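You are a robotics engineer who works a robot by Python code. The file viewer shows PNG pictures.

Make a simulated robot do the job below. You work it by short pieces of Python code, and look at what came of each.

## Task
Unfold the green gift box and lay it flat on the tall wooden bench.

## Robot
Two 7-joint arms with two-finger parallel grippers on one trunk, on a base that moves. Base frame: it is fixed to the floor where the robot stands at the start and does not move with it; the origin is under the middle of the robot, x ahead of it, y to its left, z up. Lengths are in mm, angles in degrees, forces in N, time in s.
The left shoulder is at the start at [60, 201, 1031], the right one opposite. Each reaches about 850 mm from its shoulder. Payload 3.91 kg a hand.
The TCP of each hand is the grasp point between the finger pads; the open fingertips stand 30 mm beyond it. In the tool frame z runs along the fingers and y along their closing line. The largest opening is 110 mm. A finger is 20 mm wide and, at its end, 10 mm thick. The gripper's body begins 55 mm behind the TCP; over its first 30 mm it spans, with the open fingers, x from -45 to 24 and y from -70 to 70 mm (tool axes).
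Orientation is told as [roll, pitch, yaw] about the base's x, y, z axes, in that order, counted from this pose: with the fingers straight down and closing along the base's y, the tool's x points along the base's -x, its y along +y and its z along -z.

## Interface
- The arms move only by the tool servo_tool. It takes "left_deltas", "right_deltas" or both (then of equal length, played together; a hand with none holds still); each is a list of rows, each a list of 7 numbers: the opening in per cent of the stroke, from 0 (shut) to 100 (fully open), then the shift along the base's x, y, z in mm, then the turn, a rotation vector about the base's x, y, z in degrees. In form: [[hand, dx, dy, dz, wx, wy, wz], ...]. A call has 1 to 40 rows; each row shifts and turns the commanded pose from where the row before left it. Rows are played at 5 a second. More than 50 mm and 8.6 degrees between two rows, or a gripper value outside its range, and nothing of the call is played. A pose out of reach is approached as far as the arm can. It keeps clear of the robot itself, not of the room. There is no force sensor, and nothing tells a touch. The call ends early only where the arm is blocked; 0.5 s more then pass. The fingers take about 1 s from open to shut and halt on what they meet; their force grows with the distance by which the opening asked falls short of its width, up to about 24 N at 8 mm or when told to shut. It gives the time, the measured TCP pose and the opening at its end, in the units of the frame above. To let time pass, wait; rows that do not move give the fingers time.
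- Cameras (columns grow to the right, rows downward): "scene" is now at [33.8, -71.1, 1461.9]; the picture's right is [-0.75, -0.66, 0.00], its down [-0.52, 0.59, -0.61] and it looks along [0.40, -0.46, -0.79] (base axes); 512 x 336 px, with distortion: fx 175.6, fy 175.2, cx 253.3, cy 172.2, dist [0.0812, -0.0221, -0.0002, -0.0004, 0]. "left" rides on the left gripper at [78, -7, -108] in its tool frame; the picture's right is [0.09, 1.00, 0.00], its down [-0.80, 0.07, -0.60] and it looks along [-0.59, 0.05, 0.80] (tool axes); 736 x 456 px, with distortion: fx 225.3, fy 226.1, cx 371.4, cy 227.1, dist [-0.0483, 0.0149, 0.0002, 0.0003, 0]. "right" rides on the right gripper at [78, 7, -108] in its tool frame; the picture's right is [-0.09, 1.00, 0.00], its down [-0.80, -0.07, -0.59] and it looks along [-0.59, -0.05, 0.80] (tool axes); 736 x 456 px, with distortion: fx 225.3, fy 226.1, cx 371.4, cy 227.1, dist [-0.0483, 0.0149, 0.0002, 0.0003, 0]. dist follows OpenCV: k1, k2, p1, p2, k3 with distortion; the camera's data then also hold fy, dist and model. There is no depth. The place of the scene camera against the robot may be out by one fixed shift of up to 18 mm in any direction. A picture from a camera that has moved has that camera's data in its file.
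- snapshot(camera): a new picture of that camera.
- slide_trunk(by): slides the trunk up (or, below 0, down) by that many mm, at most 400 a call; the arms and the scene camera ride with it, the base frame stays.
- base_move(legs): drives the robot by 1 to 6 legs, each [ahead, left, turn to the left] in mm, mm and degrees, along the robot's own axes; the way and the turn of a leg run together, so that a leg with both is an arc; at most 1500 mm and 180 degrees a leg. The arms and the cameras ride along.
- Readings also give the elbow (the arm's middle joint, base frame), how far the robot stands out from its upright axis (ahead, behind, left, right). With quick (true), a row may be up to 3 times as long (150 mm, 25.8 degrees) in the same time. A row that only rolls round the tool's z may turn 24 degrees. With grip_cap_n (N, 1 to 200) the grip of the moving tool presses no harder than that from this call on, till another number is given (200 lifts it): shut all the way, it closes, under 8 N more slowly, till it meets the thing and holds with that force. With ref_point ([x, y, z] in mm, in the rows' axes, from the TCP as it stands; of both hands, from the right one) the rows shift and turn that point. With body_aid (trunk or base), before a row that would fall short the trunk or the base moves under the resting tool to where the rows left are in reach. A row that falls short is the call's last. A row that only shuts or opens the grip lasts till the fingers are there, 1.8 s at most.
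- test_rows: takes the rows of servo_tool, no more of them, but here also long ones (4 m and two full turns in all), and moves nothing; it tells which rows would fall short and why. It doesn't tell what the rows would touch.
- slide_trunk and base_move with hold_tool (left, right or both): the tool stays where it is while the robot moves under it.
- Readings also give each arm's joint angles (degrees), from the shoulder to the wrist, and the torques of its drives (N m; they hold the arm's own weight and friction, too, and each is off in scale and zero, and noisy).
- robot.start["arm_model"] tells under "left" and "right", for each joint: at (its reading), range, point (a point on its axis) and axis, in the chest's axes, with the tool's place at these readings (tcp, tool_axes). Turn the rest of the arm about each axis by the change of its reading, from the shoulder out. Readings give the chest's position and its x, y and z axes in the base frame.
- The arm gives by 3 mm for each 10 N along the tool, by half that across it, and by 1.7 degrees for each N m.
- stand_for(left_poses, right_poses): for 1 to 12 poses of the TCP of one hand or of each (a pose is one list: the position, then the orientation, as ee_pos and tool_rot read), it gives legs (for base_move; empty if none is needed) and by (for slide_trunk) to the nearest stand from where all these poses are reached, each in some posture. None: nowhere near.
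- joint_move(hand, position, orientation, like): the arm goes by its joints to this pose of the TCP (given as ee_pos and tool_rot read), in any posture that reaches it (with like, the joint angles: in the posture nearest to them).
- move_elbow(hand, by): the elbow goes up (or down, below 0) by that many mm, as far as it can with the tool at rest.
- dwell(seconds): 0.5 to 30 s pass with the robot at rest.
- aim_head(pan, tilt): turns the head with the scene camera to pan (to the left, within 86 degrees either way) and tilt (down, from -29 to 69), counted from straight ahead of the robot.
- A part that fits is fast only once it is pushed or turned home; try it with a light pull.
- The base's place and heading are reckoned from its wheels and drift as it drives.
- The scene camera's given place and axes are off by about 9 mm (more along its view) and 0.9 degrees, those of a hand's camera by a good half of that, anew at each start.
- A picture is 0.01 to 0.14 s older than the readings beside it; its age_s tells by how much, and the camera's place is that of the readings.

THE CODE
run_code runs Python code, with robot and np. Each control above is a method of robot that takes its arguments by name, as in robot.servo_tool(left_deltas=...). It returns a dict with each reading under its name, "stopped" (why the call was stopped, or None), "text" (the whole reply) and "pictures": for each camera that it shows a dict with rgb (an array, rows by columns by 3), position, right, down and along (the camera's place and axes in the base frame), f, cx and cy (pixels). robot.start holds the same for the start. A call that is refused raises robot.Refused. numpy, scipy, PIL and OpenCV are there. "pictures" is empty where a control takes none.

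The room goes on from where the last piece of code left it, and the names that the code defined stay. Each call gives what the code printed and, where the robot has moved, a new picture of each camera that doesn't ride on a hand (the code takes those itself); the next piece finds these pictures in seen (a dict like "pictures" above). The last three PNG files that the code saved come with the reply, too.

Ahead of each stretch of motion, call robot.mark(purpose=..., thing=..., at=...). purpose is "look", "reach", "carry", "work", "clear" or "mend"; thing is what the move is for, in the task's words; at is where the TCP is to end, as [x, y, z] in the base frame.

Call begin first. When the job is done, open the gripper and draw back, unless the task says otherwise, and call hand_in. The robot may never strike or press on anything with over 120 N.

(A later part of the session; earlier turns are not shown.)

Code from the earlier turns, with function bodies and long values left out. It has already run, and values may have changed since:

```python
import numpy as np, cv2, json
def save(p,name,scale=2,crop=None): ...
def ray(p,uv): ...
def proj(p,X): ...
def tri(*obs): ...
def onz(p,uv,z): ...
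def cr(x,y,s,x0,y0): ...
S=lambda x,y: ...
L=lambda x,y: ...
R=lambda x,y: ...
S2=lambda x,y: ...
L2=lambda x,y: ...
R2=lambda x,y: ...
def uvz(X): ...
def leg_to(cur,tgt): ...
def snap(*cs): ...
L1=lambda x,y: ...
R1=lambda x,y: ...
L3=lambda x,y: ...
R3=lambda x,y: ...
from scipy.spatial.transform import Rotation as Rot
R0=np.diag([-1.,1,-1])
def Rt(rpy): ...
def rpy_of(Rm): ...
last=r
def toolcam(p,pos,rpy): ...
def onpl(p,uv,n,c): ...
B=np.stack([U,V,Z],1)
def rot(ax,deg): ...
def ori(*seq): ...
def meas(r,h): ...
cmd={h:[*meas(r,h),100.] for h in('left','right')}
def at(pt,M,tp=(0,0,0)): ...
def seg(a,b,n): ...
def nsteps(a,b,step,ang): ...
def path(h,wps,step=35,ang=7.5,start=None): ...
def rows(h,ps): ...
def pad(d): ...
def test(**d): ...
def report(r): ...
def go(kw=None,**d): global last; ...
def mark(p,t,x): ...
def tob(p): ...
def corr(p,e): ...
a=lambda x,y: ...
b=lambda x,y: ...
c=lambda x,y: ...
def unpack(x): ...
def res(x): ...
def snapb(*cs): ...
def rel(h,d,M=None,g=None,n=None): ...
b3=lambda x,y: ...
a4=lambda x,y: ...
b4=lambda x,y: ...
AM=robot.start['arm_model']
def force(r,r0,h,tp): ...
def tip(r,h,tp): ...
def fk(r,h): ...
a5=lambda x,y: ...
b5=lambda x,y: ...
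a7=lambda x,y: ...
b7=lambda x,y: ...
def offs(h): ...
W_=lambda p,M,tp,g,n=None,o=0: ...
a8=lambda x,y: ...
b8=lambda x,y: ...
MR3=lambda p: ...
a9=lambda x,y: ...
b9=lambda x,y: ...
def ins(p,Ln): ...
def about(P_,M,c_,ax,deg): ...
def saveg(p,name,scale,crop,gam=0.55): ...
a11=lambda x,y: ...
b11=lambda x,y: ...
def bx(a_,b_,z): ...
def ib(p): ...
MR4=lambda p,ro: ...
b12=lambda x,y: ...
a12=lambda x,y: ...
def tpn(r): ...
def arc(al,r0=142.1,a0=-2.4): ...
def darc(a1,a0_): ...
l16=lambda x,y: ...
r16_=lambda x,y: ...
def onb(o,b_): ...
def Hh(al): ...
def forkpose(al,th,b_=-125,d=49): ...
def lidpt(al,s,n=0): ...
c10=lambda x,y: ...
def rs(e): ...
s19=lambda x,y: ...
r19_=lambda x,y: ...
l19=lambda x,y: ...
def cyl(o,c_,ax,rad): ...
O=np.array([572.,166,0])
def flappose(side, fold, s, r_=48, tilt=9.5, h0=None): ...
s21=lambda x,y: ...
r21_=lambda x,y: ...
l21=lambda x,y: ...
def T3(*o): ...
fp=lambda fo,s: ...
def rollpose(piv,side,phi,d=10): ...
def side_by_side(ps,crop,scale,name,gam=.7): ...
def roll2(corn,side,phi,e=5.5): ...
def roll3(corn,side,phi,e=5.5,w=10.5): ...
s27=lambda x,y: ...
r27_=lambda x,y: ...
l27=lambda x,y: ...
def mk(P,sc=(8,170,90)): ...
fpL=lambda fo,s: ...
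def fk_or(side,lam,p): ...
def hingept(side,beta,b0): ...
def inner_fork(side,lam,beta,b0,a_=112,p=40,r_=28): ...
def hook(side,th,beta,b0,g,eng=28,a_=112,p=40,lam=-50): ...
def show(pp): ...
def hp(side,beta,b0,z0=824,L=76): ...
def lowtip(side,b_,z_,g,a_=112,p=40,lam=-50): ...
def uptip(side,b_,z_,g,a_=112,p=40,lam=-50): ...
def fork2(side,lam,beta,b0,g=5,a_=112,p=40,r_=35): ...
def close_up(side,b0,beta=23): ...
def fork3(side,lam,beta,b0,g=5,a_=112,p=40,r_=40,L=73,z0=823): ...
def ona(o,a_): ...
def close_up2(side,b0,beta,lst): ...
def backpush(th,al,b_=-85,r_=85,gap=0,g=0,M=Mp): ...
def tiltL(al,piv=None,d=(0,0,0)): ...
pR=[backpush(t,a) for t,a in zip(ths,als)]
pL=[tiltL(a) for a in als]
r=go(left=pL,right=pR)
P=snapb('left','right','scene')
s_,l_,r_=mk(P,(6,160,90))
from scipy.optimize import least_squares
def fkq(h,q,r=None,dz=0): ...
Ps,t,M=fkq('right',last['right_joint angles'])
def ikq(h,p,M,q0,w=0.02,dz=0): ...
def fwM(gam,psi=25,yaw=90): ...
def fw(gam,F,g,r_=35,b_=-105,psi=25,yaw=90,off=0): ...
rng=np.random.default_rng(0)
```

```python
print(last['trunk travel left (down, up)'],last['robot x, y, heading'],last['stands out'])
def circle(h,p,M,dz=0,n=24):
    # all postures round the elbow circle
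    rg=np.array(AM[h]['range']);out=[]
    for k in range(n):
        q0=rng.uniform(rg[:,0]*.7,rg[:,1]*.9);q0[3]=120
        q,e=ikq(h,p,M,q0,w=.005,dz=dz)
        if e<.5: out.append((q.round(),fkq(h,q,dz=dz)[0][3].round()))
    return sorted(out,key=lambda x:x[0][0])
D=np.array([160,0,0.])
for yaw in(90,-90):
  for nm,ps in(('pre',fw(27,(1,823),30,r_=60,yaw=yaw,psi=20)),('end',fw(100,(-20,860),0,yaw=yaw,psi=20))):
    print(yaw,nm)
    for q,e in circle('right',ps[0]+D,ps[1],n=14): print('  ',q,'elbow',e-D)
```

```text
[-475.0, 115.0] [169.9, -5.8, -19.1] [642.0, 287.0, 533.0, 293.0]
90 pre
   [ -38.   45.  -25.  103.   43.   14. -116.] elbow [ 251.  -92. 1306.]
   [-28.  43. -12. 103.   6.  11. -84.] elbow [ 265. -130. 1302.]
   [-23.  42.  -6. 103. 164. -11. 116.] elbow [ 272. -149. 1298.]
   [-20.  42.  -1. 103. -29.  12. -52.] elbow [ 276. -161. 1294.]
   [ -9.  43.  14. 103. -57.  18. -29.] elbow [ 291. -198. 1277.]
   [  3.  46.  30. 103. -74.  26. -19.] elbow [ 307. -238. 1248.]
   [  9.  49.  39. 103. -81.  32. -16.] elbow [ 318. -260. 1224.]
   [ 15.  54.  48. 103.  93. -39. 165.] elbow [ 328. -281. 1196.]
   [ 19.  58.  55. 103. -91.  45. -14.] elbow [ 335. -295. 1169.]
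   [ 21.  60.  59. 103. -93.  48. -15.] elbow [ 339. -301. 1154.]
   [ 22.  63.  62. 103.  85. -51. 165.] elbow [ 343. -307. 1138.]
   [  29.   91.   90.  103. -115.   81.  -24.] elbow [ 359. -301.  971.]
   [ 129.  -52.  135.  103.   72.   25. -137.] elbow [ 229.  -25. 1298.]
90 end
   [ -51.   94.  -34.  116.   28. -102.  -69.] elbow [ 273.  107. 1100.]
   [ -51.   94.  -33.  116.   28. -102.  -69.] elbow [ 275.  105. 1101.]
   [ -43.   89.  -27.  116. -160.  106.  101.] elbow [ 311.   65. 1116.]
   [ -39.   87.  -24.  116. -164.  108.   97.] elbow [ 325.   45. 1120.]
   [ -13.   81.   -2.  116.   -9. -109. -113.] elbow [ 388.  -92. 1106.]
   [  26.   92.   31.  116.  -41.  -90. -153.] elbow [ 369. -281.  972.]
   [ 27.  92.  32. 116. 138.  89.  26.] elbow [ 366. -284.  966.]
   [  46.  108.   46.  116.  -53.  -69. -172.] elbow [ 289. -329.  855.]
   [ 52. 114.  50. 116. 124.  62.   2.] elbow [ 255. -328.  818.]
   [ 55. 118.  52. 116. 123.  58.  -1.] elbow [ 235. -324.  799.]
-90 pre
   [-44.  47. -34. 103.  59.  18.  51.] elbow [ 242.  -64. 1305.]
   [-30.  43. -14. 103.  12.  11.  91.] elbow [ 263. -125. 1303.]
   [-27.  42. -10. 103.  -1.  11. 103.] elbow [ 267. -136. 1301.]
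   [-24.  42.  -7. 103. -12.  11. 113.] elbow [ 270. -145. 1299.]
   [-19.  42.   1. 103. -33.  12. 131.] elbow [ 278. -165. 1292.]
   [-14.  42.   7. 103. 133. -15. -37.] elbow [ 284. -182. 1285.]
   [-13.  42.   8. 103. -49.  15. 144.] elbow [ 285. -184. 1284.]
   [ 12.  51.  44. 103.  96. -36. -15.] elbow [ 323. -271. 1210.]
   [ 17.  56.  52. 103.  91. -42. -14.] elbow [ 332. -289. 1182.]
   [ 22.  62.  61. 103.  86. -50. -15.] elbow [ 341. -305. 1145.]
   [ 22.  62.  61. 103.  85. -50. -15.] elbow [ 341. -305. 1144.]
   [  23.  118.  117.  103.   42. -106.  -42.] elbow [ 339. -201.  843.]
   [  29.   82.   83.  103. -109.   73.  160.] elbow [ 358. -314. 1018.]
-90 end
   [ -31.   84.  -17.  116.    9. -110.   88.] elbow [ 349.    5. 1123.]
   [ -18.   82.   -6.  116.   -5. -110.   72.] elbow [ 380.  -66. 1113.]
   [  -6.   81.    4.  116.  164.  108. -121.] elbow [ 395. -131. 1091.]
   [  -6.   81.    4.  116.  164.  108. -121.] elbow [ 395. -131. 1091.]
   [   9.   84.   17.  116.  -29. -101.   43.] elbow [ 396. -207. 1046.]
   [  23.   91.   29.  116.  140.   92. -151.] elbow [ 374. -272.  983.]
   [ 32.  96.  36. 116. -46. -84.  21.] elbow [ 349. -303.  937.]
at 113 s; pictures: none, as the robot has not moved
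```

```python
pL=[tiltL(a) for a in(13,7,0)]
pR=path('right',[rel('right',(-5,-5,25),n=1),rel('right',(-30,-25,95),g=25,n=2)])
test(left=pL,right=pR)
mark('clear','lid of the green gift box',pR[-1][0])
r=go(left=pL,right=pR)
P=snapb('left','right','scene')
saveg(P['scene'],'s.png',6,(160,90,360,230),0.8)
saveg(P['left'],'l.png',2,None,0.8)
saveg(P['right'],'r.png',2,None,0.8)
```

```text
every row is in reach
left tcp [663.2 224.9 948.2] err [-1.5  1.7  1.1] rot err [0.2 0.  0.1] w 2.3 q [27.8, 23.4, 30.9, 121.7, -110.2, 7.0, 105.5] tau [-3.59, -11.19, 3.26, -4.5, -0.4, -0.38, -0.05]
right tcp [745.5  56.6 977. ] err [ 0.1  0.6 -0.3] rot err [-0.1 -0.  -0. ] w 28.1 q [-74.0, 72.4, -74.8, 95.5, -111.1, -25.3, 158.3] tau [-3.86, -13.45, -5.39, -3.16, 0.03, 0.74, 0.09]
t 114.0 stopped None chest z 1030.4
at 114 s; pictures: scene, s.png, l.png, r.png
```

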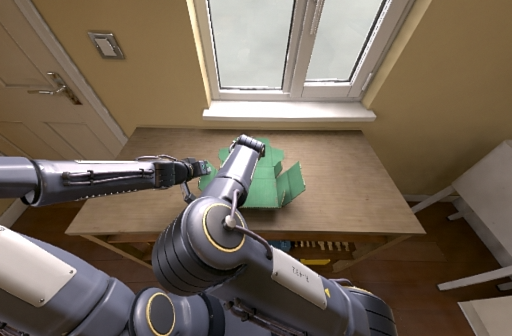

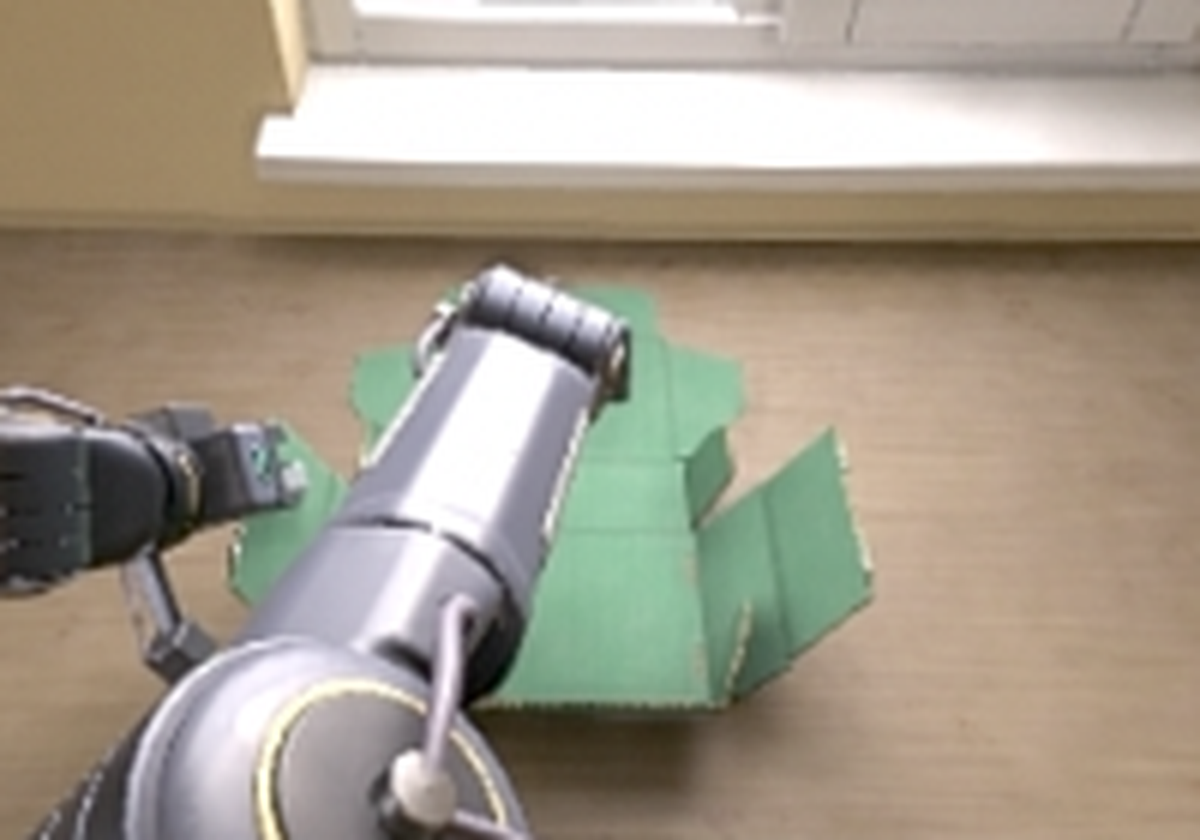

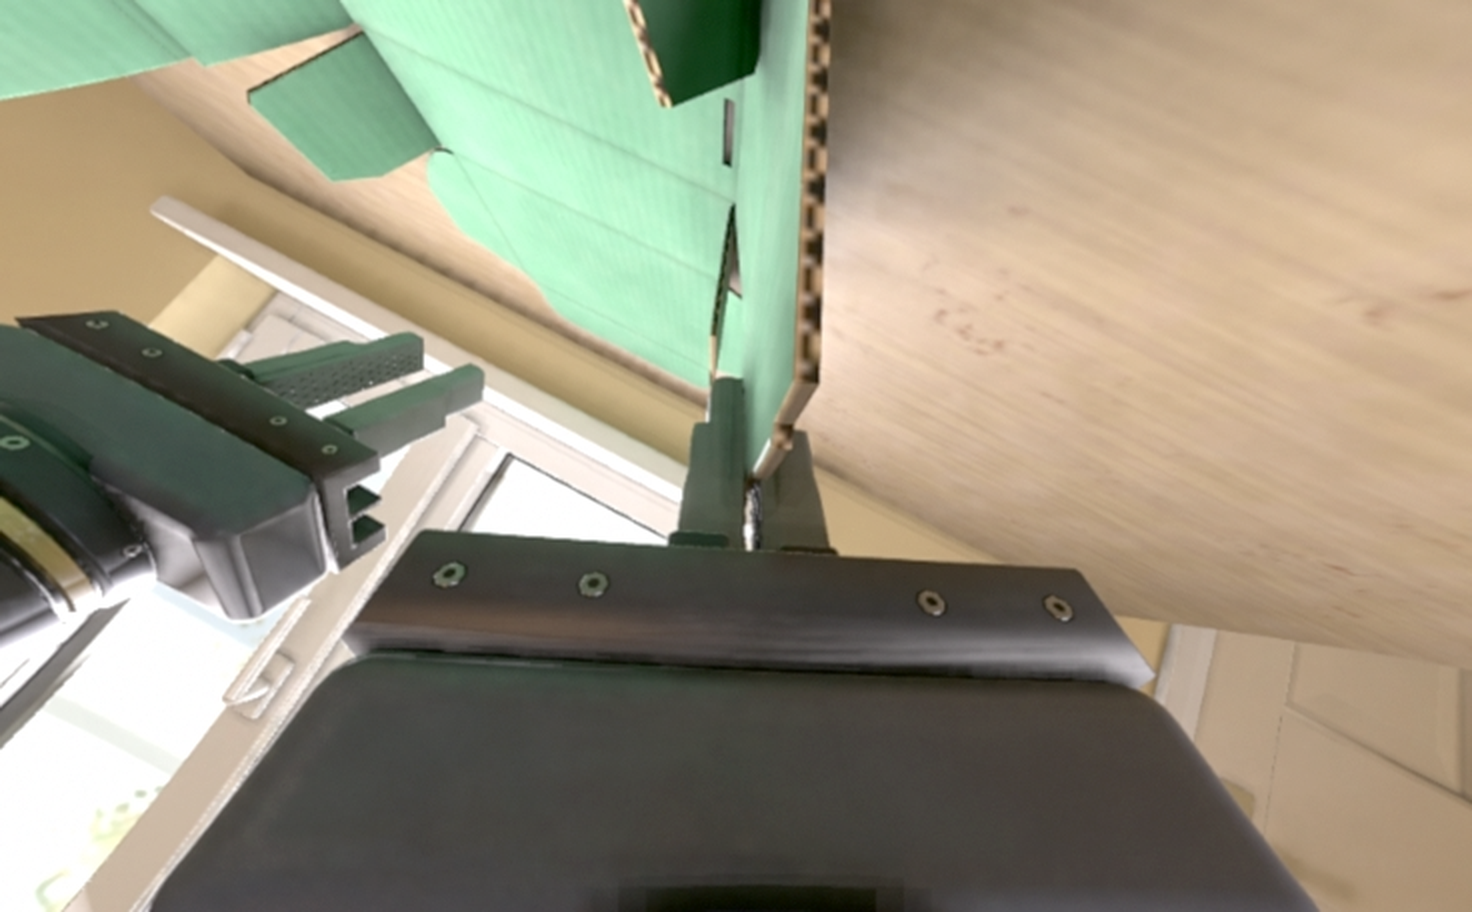

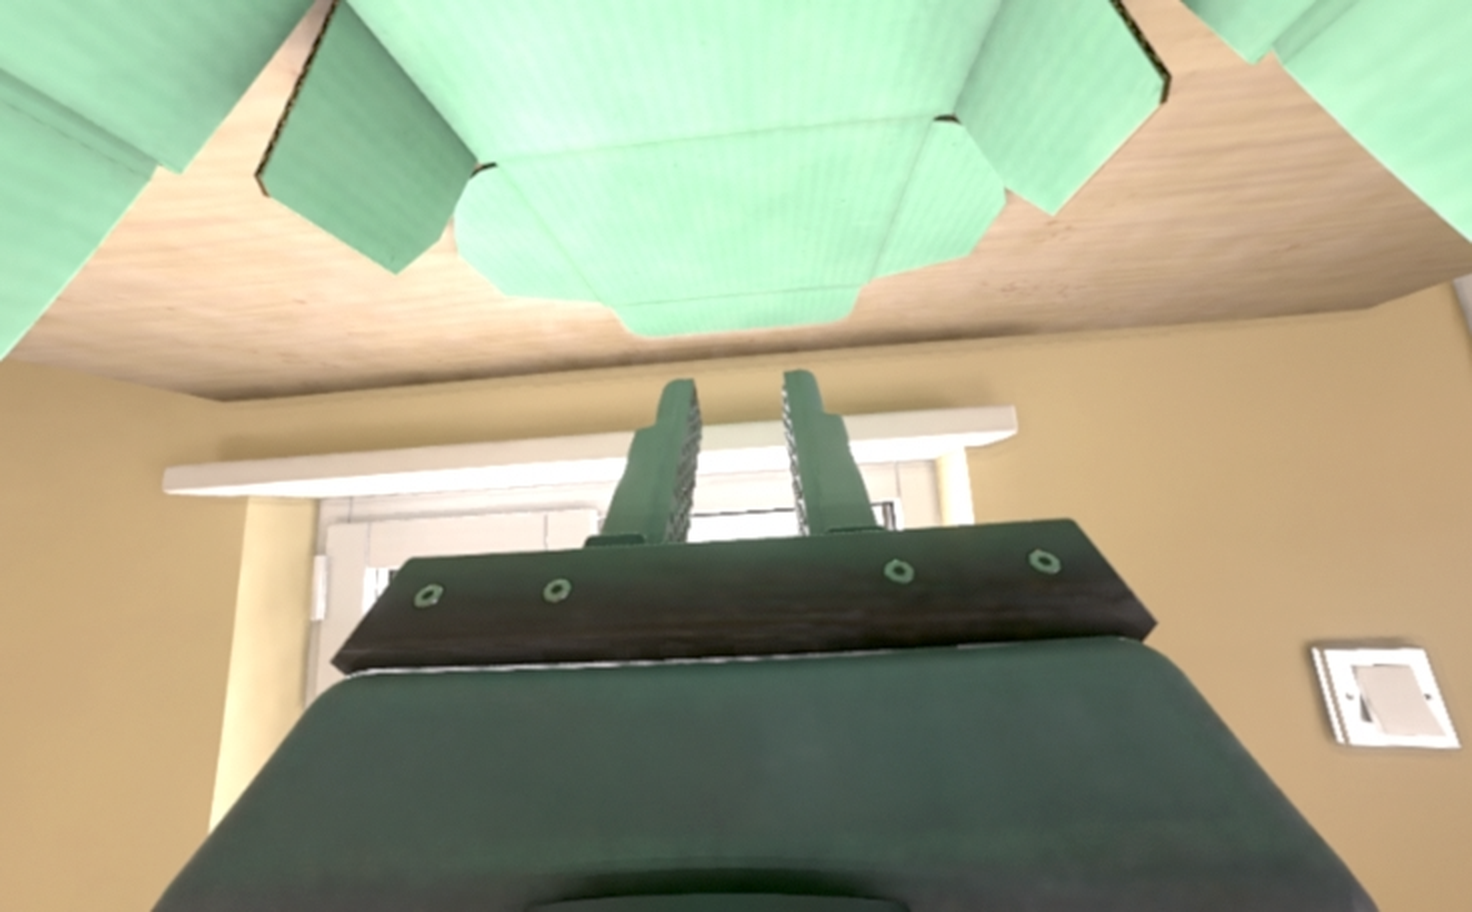

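```python
s_,l_,r_=mk(P,(6,160,90))
print('lid crease right',T3(r_(497,165),l_(452,151)))
print('tuck crease right',T3(r_(598,302),s_(666,340)),'left',onb(r_(878,277),-10))
print('ear right top corners',T3(r_(262,190),l_(250,97)),T3(r_(396,273),l_(335,180)))
print('back crease right',T3(s_(696,532),l_(360,27)))
Pbefore=P
print(onz(*l_(1112,616),820.7),onz(*r_(222,400),820.7))
save(P['scene'],'s.png',3,(40,90,460,280))
```

```text
lid crease right (array([ 222.1, -221.3,  822.9]), [0.8, 0.8])
tuck crease right (array([ 349.9, -220.4,  828.6]), [0.4, 0.4]) left [358.1 -10.  823.9]
ear right top corners (array([ 158.7, -257.5,  884.7]), [0.1, 0.1]) (array([ 207.9, -254.8,  884.7]), [0.1, 0.1])
back crease right (array([ 149.3, -231.1,  823.2]), [1.8, 1.8])
[1064.3  690.2  820.7] [1072.7 -571.8  820.7]
at 114 s; pictures: s.png
```

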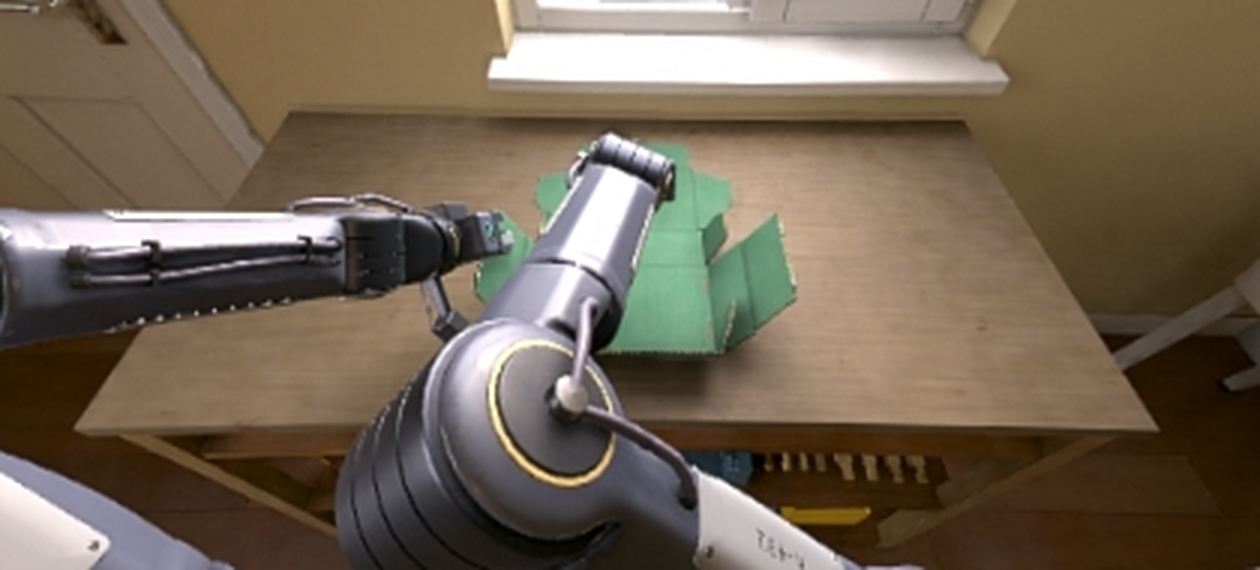

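```python
mark('reach','front wall of the green gift box',cmd['right'][0]+[-160,-45,0])
pl_b=meas(last,'left');pr_b=meas(last,'right')
r=robot.base_move(legs=[[-160,-45,0]],hold_tool='left');last=r
print(r['text'][:600])
print(r['robot x, y, heading'],r['stopped'])
for h,pb in(('left',pl_b),('right',pr_b)):
    p,M=meas(r,h);print(h,p.round(1),(p-pb[0]).round(1),np.degrees(Rot.from_matrix(M@pb[1].T).as_rotvec()).round(1),r[h+'_joint angles'],(B.T@np.array(r[h+'_elbow'])).round())
P=snapb('left','right','scene')
save(P['scene'],'s.png',3,(40,60,460,280))
saveg(P['left'],'l.png',2,None,0.8)
saveg(P['right'],'r.png',2,None,0.8)
```

```text
time: 119.7
left_ee_pos: [701.0, -10.4, 946.6]
left_tool_rot: [-29.8, -36.0, -0.7]
left_grip_width: 2.3
left_joint angles: [-9.3, 41.6, -24.0, 85.1, -122.5, -24.8, 130.5]
left_joint torques: [-5.64, -14.92, 0.48, -6.35, 0.18, -0.11, -0.08]
left_elbow: [355.8, 151.0, 1282.8]
right_ee_pos: [556.2, -186.7, 976.7]
right_tool_rot: [-0.2, -45.0, -19.4]
right_grip_width: 28.1
right_joint angles: [-74.1, 72.4, -74.9, 95.5, -111.2, -25.4, 158.4]
right_joint torques: [-3.45, -13.78, -5.28, -3.3, 0.0, 0.73, 0.05]
right_elbow: [164.2, 5.7, 1232.7]
trunk travel left (down, up): [-475.0, 115.0]
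robot x, y, 
[6.3, 2.9, -18.9] None
left [664.3 224.2 946.6] [ 1.1 -0.7 -1.6] [0.1 0.  0.1] [-9.3, 41.6, -24.0, 85.1, -122.5, -24.8, 130.5] [ 285.  261. 1283.]
right [586.6   9.7 976.7] [-158.9  -46.9   -0.3] [0. 0. 0.] [-74.1, 72.4, -74.9, 95.5, -111.2, -25.4, 158.4] [ 153.   60. 1233.]
at 120 s; pictures: scene, s.png, l.png, r.png
```

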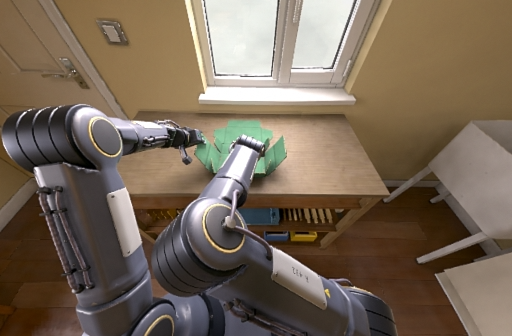

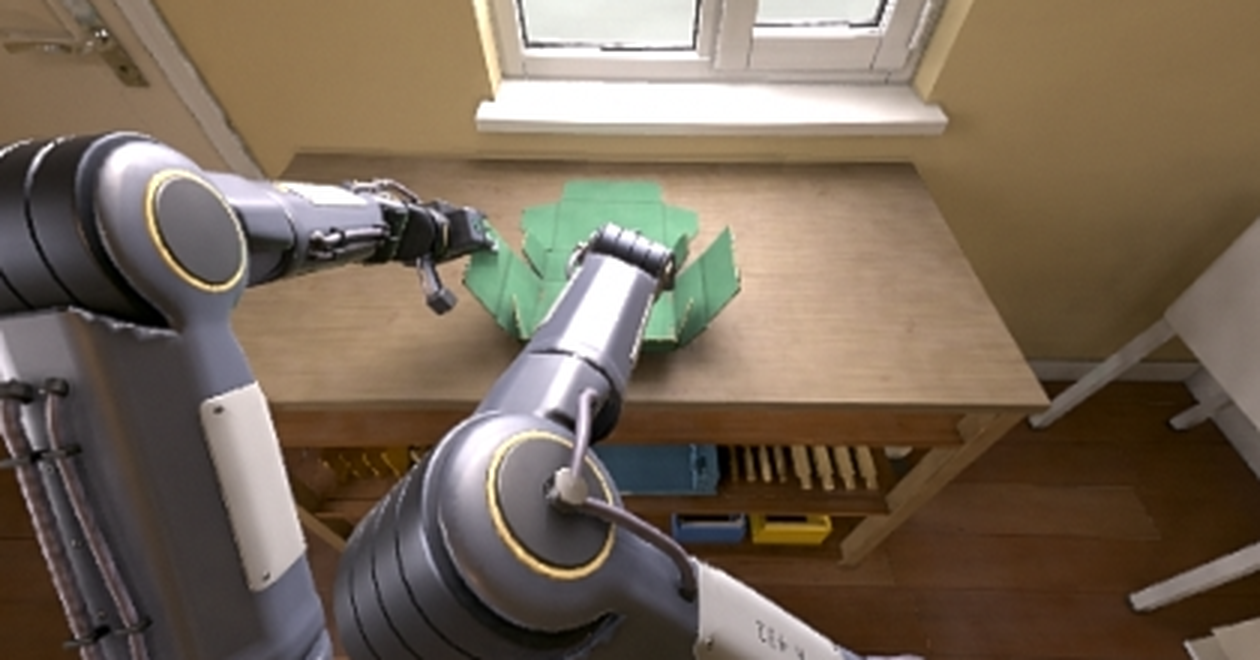

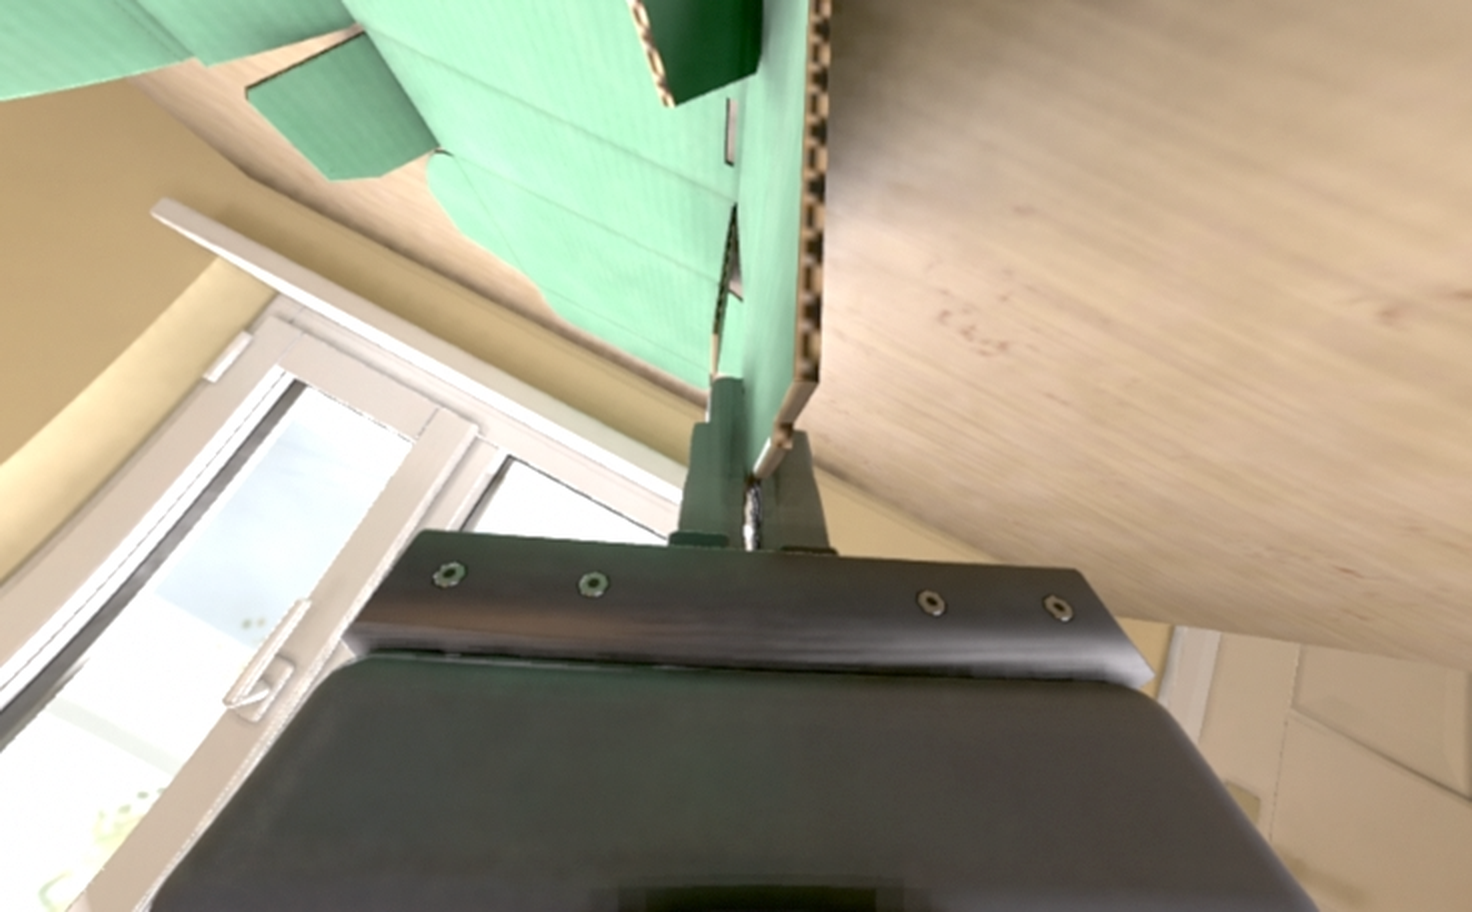

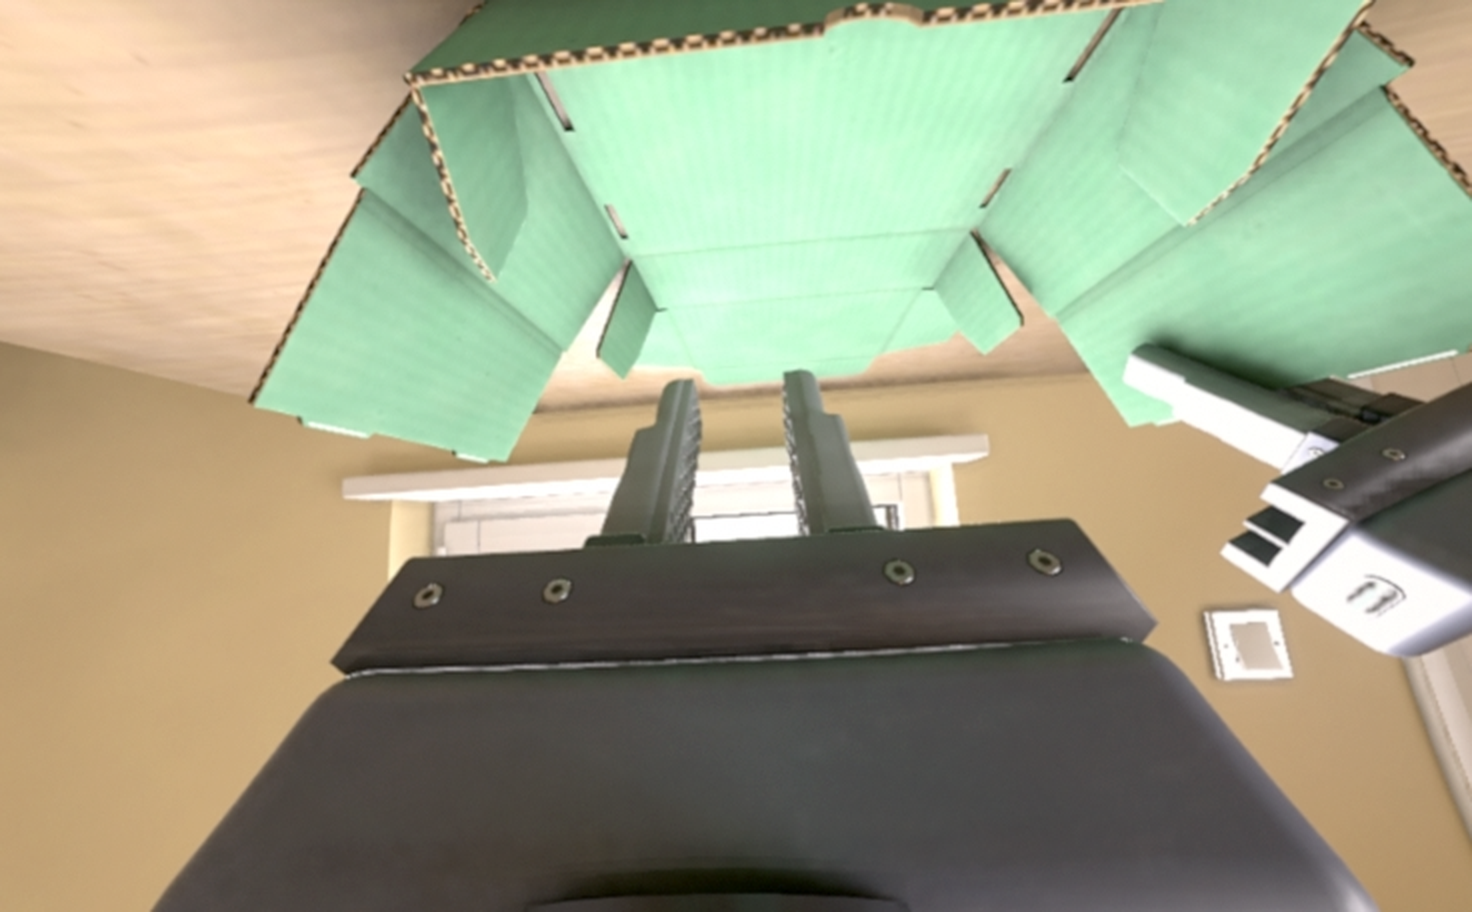

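```python
for h in('left','right'):
    p,M=meas(last,h);cmd[h][0]=p.copy()
s_,l_,r_=mk(P,(3,40,60))
for nm,q in(('top right',(410,77)),('notch r',(826,28)),('notch l',(921,17)),('notch bottom',(872,10)),('top left',(1130,2))):
    print(nm,[ib(x).tolist() for x in cyl(r_(*q),bx(1,0,823),[0,1,0],71 if 'bott' not in nm else 62)])
print('slots',[ib(onz(*r_(*q),824)).tolist() for q in((570,130),(627,238),(1068,81),(983,207))])
print('back corners',[ib(onz(*r_(*q),824)).tolist() for q in((629,258),(973,229))])
print('bench edge',[onz(*s_(*q),820.7).tolist() for q in((285,401),(480,402),(700,404),(1045,403))])
print('front ear R tip top',T3(r_(493,279),s_(690,300)),'L',T3(r_(1188,224),l_(668,105)))
print('right side', T3(r_(253,403),s_(741,289)),T3(r_(503,461),s_(729,227)),T3(r_(563,352),l_(205,66)))
save(P['scene'],'s.png',8,(180,110,300,210))
```

```text
top right [[-29.4, -227.4, 887.1], [55.0, -306.6, 776.9]]
notch r [[-28.9, -126.6, 887.4], [55.7, -106.4, 777.8]]
notch l [[-29.0, -104.9, 887.3], [55.5, -63.3, 777.5]]
notch bottom [[-25.4, -114.3, 879.1], [47.3, -87.7, 781.8]]
top left [[-27.6, -57.8, 888.0], [57.5, 29.3, 779.9]]
slots [[49.6, -223.5, 824.0], [127.1, -222.6, 824.0], [50.8, -9.4, 824.0], [128.1, -10.0, 824.0]]
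back corners [[147.4, -227.7, 824.0], [148.9, -6.9, 824.0]]
bench edge [[483.4, 481.0, 820.7], [480.7, 218.5, 820.7], [478.1, -93.2, 820.7], [485.4, -575.1, 820.7]]
front ear R tip top (array([  32.5, -245.2,  902.7]), [0.6, 0.6]) L (array([ 38.6,  11.5, 902.1]), [0.3, 0.3])
right side (array([   8.4, -308.2,  952.1]), [0.2, 0.2]) (array([ 134.3, -303.7,  952.9]), [1.9, 1.9]) (array([ 150.5, -273. ,  883.1]), [0.0, 0.0])
at 120 s; pictures: s.png
```

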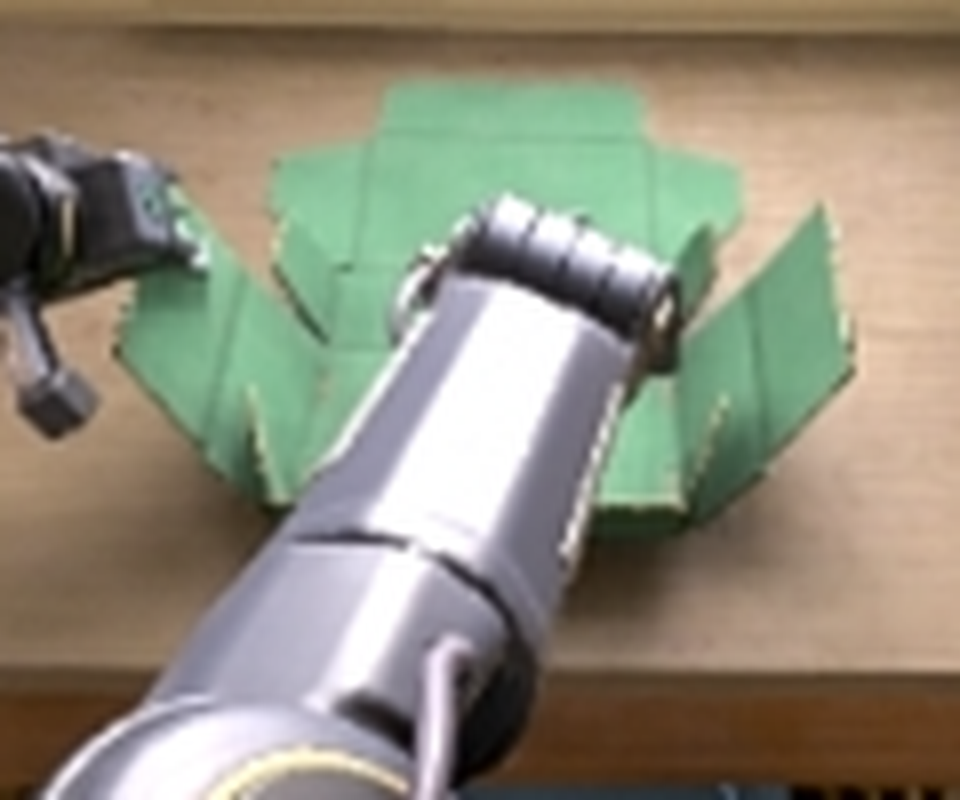

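```python
def fw(gam,F,g,r_=36,b_=-110,psi=20,yaw=-90,off=0,back=0):
    t=np.radians(gam);p=np.array([F[0],b_,F[1]])+r_*np.array([-np.sin(t),0,np.cos(t)])+off*np.array([np.cos(t),0,np.sin(t)])
    M=fwM(gam,psi,yaw);return [at(bx(*p),M,(0,0,30+back)),M,g]
F0=(1,823)
pre=fw(25,F0,25,back=65)
pA=path('right',[pre],ang=8.3)
pB=[fw(25,F0,22,back=32),fw(25,F0,12)]
L0=[cmd['left'][0].copy(),cmd['left'][1].copy(),0.]
gs=np.linspace(25,100,11)[1:];als=np.interp(gs,[40,100],[0,-16]);du=np.interp(gs,[25,70],[0,-27])
pivB=bx(148,0,821)
def Fc(al,d): 
    x=pivB+rot('v',-al)@(bx(1,0,823)-pivB)+[d,0,0];x=x-O;return (x[0],x[2])
pC=[fw(g,Fc(a,d),6) for g,a,d in zip(gs,als,du)];pLc=[tiltL(a,pivB,(d,0,0)) for a,d in zip(als,du)]
print(len(pA));show(pA[-1:]+pB+pC)
test(right=pA+pB+pC,left=[L0]*len(pA+pB)+pLc)
for q0 in([12,51,44,103,96,-36,-15],[-13,42,8,103,-49,15,144]):
    q,e=ikq('right',pre[0],pre[1],np.array(q0,float));print(q.round(),e,fkq('right',q)[0][3].round())
```

```text
12
0 g 25.0 tip+ [ -27.6 -132.2  916.8] tip- [ -52.5 -132.2  905.2] z [ 0.4   0.34 -0.85] x [-0.14  0.94  0.31]
1 g 22 tip+ [ -16.  -120.9  888. ] tip- [ -37.9 -120.9  877.8] z [ 0.4   0.34 -0.85] x [-0.14  0.94  0.31]
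2 g 12 tip+ [  -8.2 -110.   858.4] tip- [ -20.2 -110.   852.8] z [ 0.4   0.34 -0.85] x [-0.14  0.94  0.31]
3 g 6 tip+ [ -20.1 -110.   855.1] tip- [ -25.6 -110.   851.6] z [ 0.5   0.34 -0.79] x [-0.18  0.94  0.29]
4 g 6 tip+ [ -28.6 -110.   852.7] tip- [ -33.7 -110.   848.5] z [ 0.6   0.34 -0.72] x [-0.22  0.94  0.26]
5 g 6 tip+ [ -36.7 -110.   854.9] tip- [ -41.1 -110.   850. ] z [ 0.69  0.34 -0.63] x [-0.25  0.94  0.23]
6 g 6 tip+ [ -44.1 -110.   856.6] tip- [ -47.9 -110.   851.2] z [ 0.77  0.34 -0.54] x [-0.28  0.94  0.2 ]
7 g 6 tip+ [ -50.9 -110.   857.9] tip- [ -53.9 -110.   852.1] z [ 0.83  0.34 -0.43] x [-0.3   0.94  0.16]
8 g 6 tip+ [ -57.  -110.   858.9] tip- [ -59.2 -110.   852.7] z [ 0.88  0.34 -0.32] x [-0.32  0.94  0.12]
9 g 6 tip+ [ -57.9 -110.   859.5] tip- [ -59.3 -110.   853.1] z [ 0.92  0.34 -0.2 ] x [-0.33  0.94  0.07]
10 g 6 tip+ [ -57.9 -110.   859.9] tip- [ -58.5 -110.   853.4] z [ 0.94  0.34 -0.08] x [-0.34  0.94  0.03]
11 g 6 tip+ [ -57.3 -110.   860.2] tip- [ -57.  -110.   853.6] z [0.94 0.34 0.04] x [-0.34  0.94 -0.01]
12 g 6 tip+ [ -55.8 -110.   860.4] tip- [ -54.6 -110.   853.9] z [0.93 0.34 0.16] x [-0.34  0.94 -0.06]
right hand would fall short: row 3, 4, 5, 6, 7, 8, 9, 10, 11, 12, 13, 14, 15, 16, 17 (row 3: joint 7 at its end (1 is at the shoulder); short by 5.0 mm and 5.0 degrees; another posture of the arm reaches the last pose; with body_aid the robot looks for a place from which the rows are in reach)
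[ 10.  49.  49. 102. 104. -41. -18.] 0.0035249914538686947 [ 317. -311. 1223.]
[-14.  39.  13. 102. -44.  23. 143.] 0.0038629973354686134 [ 272. -236. 1295.]
at 120 s; pictures: scene
```

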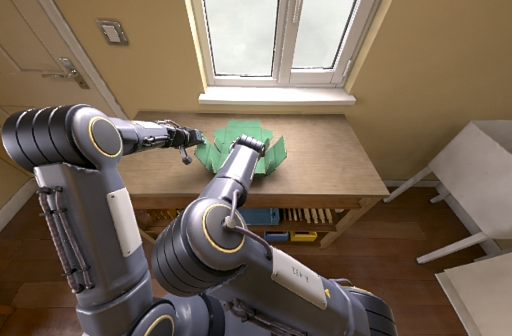

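```python
qc=np.array(last['right_joint angles'])
for back in(65,100):
  pre=fw(25,F0,25,back=back)
  for q0 in([10,49,49,102,104,-41,-18],[-14,39,13,102,-44,23,143],[-15,42,8,103,130,-15,-35]):
    qt,e=ikq('right',pre[0],pre[1],np.array(q0,float));print(back,qt.round())
    for t in np.linspace(0,1,9):
        Ps,p,M=fkq('right',qc+(qt-qc)*t);print('   ',ib(p+M@[0,0,30]).round(),'z',M[:,2].round(2),'cam',ib(p+M@[78,7,-108]).round(),'elbow',Ps[3].round())
```

```text
65 [ 10.  49.  48. 102. 104. -41. -18.]
    [  34. -153.  955.] z [ 0.71 -0.   -0.71] cam [-118. -146.  997.] elbow [ 152.   63. 1232.]
    [  20. -107.  874.] z [ 0.58  0.27 -0.77] cam [-124. -125.  938.] elbow [ 205.   33. 1238.]
    [ 16. -66. 846.] z [ 0.57  0.47 -0.67] cam [-126. -100.  908.] elbow [ 251.   -6. 1241.]
    [ 29. -51. 851.] z [ 0.65  0.54 -0.53] cam [-118.  -77.  903.] elbow [ 288.  -52. 1241.]
    [ 50. -66. 864.] z [ 0.77  0.46 -0.45] cam [-101.  -66.  915.] elbow [ 315. -103. 1239.]
    [  60. -101.  870.] z [ 0.82  0.3  -0.48] cam [-82. -69. 935.] elbow [ 332. -156. 1235.]
    [  47. -132.  870.] z [ 0.77  0.18 -0.62] cam [-72. -81. 962.] elbow [ 337. -210. 1231.]
    [  11. -144.  878.] z [ 0.61  0.19 -0.77] cam [-78. -94. 999.] elbow [ 332. -263. 1227.]
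    [ -40. -132.  911.] z [ 0.4   0.34 -0.85] cam [-100. -106. 1056.] elbow [ 317. -311. 1223.]
65 [-14.  39.  13. 102. -44.  23. 143.]
    [  34. -153.  955.] z [ 0.71 -0.   -0.71] cam [-118. -146.  997.] elbow [ 152.   63. 1232.]
    [  38. -153.  910.] z [ 0.67  0.07 -0.74] cam [-111. -140.  962.] elbow [ 189.   34. 1246.]
    [  37. -152.  877.] z [ 0.65  0.13 -0.75] cam [-107. -131.  941.] elbow [ 221.    1. 1258.]
    [  31. -151.  858.] z [ 0.62  0.16 -0.76] cam [-105. -120.  933.] elbow [ 247.  -36. 1268.]
    [  23. -149.  849.] z [ 0.6   0.18 -0.78] cam [-102. -111.  939.] elbow [ 266.  -76. 1275.]
    [  12. -146.  850.] z [ 0.56  0.2  -0.8 ] cam [ -99. -104.  955.] elbow [ 278. -118. 1282.]
    [  -2. -143.  861.] z [ 0.52  0.24 -0.82] cam [ -96. -101.  982.] elbow [ 283. -159. 1287.]
    [ -19. -138.  882.] z [ 0.46  0.28 -0.84] cam [ -96. -102. 1016.] elbow [ 280. -199. 1291.]
    [ -40. -132.  911.] z [ 0.4   0.34 -0.85] cam [-100. -106. 1056.] elbow [ 272. -236. 1295.]
65 [-14.  39.  14. 102. 136. -23. -37.]
    [  34. -153.  955.] z [ 0.71 -0.   -0.71] cam [-118. -146.  997.] elbow [ 152.   63. 1232.]
    [  40. -113.  920.] z [ 0.68  0.24 -0.69] cam [-111. -126.  966.] elbow [ 189.   34. 1246.]
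    [ 56. -95. 918.] z [ 0.73  0.37 -0.58] cam [ -98. -109.  954.] elbow [ 221.    1. 1258.]
    [  75. -107.  926.] z [ 0.81  0.35 -0.47] cam [ -81. -101.  954.] elbow [ 247.  -37. 1268.]
    [  85. -140.  924.] z [ 0.86  0.22 -0.46] cam [ -65. -104.  960.] elbow [ 266.  -77. 1275.]
    [  75. -173.  910.] z [ 0.83  0.09 -0.55] cam [ -59. -112.  968.] elbow [ 278. -118. 1281.]
    [  46. -187.  892.] z [ 0.72  0.05 -0.69] cam [ -64. -116.  982.] elbow [ 283. -159. 1286.]
    [   3. -171.  887.] z [ 0.56  0.14 -0.82] cam [ -79. -113. 1009.] elbow [ 281. -199. 1291.]
    [ -40. -132.  911.] z [ 0.4   0.34 -0.85] cam [-100. -106. 1056.] elbow [ 272. -236. 1294.]
100 [ 13.  44.  52. 104. 109. -43. -20.]
    [  34. -153.  955.] z [ 0.71 -0.   -0.71] cam [-118. -146.  997.] elbow [ 152.   63. 1232.]
    [  19. -106.  875.] z [ 0.58  0.28 -0.77] cam [-125. -125.  939.] elbow [ 206.   30. 1240.]
    [ 15. -64. 852.] z [ 0.57  0.49 -0.66] cam [-127.  -99.  914.] elbow [ 252.  -13. 1245.]
    [ 31. -51. 865.] z [ 0.67  0.55 -0.5 ] cam [-117.  -77.  914.] elbow [ 288.  -62. 1247.]
    [ 53. -72. 884.] z [ 0.79  0.45 -0.42] cam [-98. -69. 932.] elbow [ 313. -116. 1247.]
    [  62. -112.  893.] z [ 0.84  0.28 -0.46] cam [-78. -76. 957.] elbow [ 325. -172. 1245.]
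    [  46. -146.  895.] z [ 0.78  0.16 -0.61] cam [-71. -91. 987.] elbow [ 326. -227. 1243.]
    [   5. -157.  905.] z [ 0.61  0.18 -0.77] cam [ -83. -106. 1028.] elbow [ 316. -279. 1241.]
    [ -54. -144.  941.] z [ 0.4   0.34 -0.85] cam [-114. -118. 1086.] elbow [ 296. -325. 1240.]
100 [-12.  33.  17. 104. -41.  26. 140.]
    [  34. -153.  955.] z [ 0.71 -0.   -0.71] cam [-118. -146.  997.] elbow [ 152.   63. 1232.]
    [  38. -154.  911.] z [ 0.67  0.08 -0.73] cam [-111. -141.  963.] elbow [ 190.   31. 1249.]
    [  37. -155.  882.] z [ 0.65  0.13 -0.75] cam [-107. -132.  945.] elbow [ 221.   -6. 1263.]
    [  31. -155.  865.] z [ 0.63  0.16 -0.76] cam [-105. -123.  941.] elbow [ 246.  -47. 1275.]
    [  22. -155.  861.] z [ 0.61  0.18 -0.77] cam [-102. -115.  951.] elbow [ 263.  -90. 1284.]
    [   9. -154.  867.] z [ 0.57  0.2  -0.8 ] cam [-100. -110.  973.] elbow [ 271. -134. 1292.]
    [  -7. -152.  883.] z [ 0.52  0.23 -0.82] cam [-100. -109. 1004.] elbow [ 271. -178. 1298.]
    [ -28. -148.  908.] z [ 0.46  0.28 -0.84] cam [-104. -112. 1043.] elbow [ 263. -218. 1303.]
    [ -54. -144.  941.] z [ 0.4   0.34 -0.85] cam [-114. -118. 1086.] elbow [ 248. -254. 1308.]
100 [-12.  33.  17. 104. 139. -26. -40.]
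    [  34. -153.  955.] z [ 0.71 -0.   -0.71] cam [-118. -146.  997.] elbow [ 152.   63. 1232.]
    [  39. -112.  921.] z [ 0.68  0.26 -0.69] cam [-112. -126.  968.] elbow [ 190.   31. 1249.]
    [ 54. -93. 925.] z [ 0.73  0.39 -0.56] cam [ -99. -109.  960.] elbow [ 221.   -6. 1263.]
    [  75. -108.  939.] z [ 0.82  0.36 -0.44] cam [ -81. -102.  966.] elbow [ 246.  -47. 1275.]
    [  86. -146.  944.] z [ 0.88  0.22 -0.42] cam [ -64. -108.  977.] elbow [ 263.  -90. 1284.]
    [  76. -184.  933.] z [ 0.85  0.07 -0.52] cam [ -58. -119.  989.] elbow [ 271. -134. 1292.]
    [  43. -200.  917.] z [ 0.74  0.03 -0.68] cam [ -65. -126. 1006.] elbow [ 271. -178. 1298.]
    [  -4. -185.  914.] z [ 0.57  0.13 -0.81] cam [ -85. -125. 1036.] elbow [ 263. -218. 1303.]
    [ -54. -144.  941.] z [ 0.4   0.34 -0.85] cam [-114. -118. 1086.] elbow [ 248. -254. 1308.]
at 120 s; pictures: none, as the robot has not moved
```

```python
pre=fw(25,F0,25,back=120)
qt,e=ikq('right',pre[0],pre[1],np.array([-6,32,25,104,130,-30,-34],float));print(qt.round(),e)
zmin=[]
for t in np.linspace(0,1,13):
    Ps,p,M=fkq('right',qc+(qt-qc)*t);cs=[ib(p+M@[x,y,30]) for x in(-10,10) for y in(-24,24)];zmin.append(min(c[2] for c in cs))
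    print('   ',ib(p+M@[0,0,30]).round(),'lowest',round(zmin[-1]),'cam',ib(p+M@[78,7,-108]).round(),'wrist',ib(Ps[5]).round())
def rpy(Mb):
    Mw=B@Mb;return Rot.from_matrix(Mw@R0.T).as_euler('xyz',degrees=True)
print(rpy(meas(last,'right')[1]),last['right_tool_rot'],rpy(meas(last,'left')[1]),last['left_tool_rot'],rpy(pre[1]))
```

```text
[ -4.  32.  27. 105. 133. -31. -36.] 0.0020409578054716017
    [  34. -153.  955.] lowest 948 cam [-118. -146.  997.] wrist [-132. -153. 1121.]
    [  33. -124.  920.] lowest 908 cam [-117. -133.  971.] wrist [-122. -168. 1091.]
    [  37. -100.  908.] lowest 892 cam [-113. -119.  957.] wrist [-117. -179. 1066.]
    [ 47. -87. 912.] lowest 892 cam [-105. -107.  953.] wrist [-116. -187. 1048.]
    [ 61. -90. 924.] lowest 901 cam [ -93. -100.  957.] wrist [-117. -192. 1037.]
    [  75. -108.  935.] lowest 911 cam [-80. -98. 966.] wrist [-120. -195. 1034.]
    [  83. -135.  941.] lowest 917 cam [ -68. -103.  977.] wrist [-122. -198. 1036.]
    [  81. -164.  940.] lowest 917 cam [ -61. -111.  989.] wrist [-126. -201. 1046.]
    [  68. -186.  934.] lowest 912 cam [ -59. -120. 1002.] wrist [-129. -204. 1061.]
    [  44. -198.  927.] lowest 908 cam [ -65. -126. 1017.] wrist [-133. -209. 1081.]
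    [  13. -194.  926.] lowest 910 cam [ -78. -129. 1038.] wrist [-138. -215. 1104.]
    [ -23. -178.  935.] lowest 920 cam [ -98. -128. 1066.] wrist [-146. -223. 1130.]
    [ -62. -151.  958.] lowest 945 cam [-122. -125. 1102.] wrist [-155. -231. 1158.]
[ -0.2 -45.  -19.4] [-0.2, -45.0, -19.4] [-29.8 -36.   -0.7] [-29.8, -36.0, -0.7] [  26.39   18.06 -100.76]
at 120 s; pictures: none, as the robot has not moved
```

```python
mark('reach','front wall of the green gift box',fw(25,F0,12)[0])
r=robot.joint_move(hand='right',position=[float(x) for x in B@pre[0]],orientation=[float(x) for x in rpy(pre[1])],like=[float(x) for x in qt]);last=r
cmd['right']=[pre[0].copy(),pre[1].copy(),25.]
report(r);print((B.T@np.array(r['right_elbow'])).round())
pB=[fw(25,F0,25,back=78),fw(25,F0,22,back=36),fw(25,F0,12)]
test(right=pB+pC,left=[L0]*len(pB)+pLc)
P=snapb('left','right','scene')
saveg(P['scene'],'s.png',6,(150,90,350,230),0.8)
saveg(P['right'],'r.png',2,None,0.8)
```

```text
left tcp [665.1 224.2 947.5] err [ 0.9 -0.   0.9] rot err [ 0.2 -0.1 -0.1] w 2.3 q [-9.2, 41.6, -23.8, 85.2, -122.3, -24.7, 130.3] tau [-5.99, -15.12, 0.29, -6.27, 0.18, 0.03, -0.04]
right tcp [498.2   5.5 983.1] err [ 0.   0.8 -0.3] rot err [-0.1 -0.2 -0.2] w 28.1 q [-4.3, 31.7, 27.4, 105.6, 132.3, -31.1, -34.5] tau [-4.14, -11.63, 3.92, -4.31, -0.29, 0.51, 0.07]
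t 126.3 stopped None chest z 1031.7
[ 243. -281. 1306.]
every row is in reach
at 126 s; pictures: scene, s.png, r.png
```

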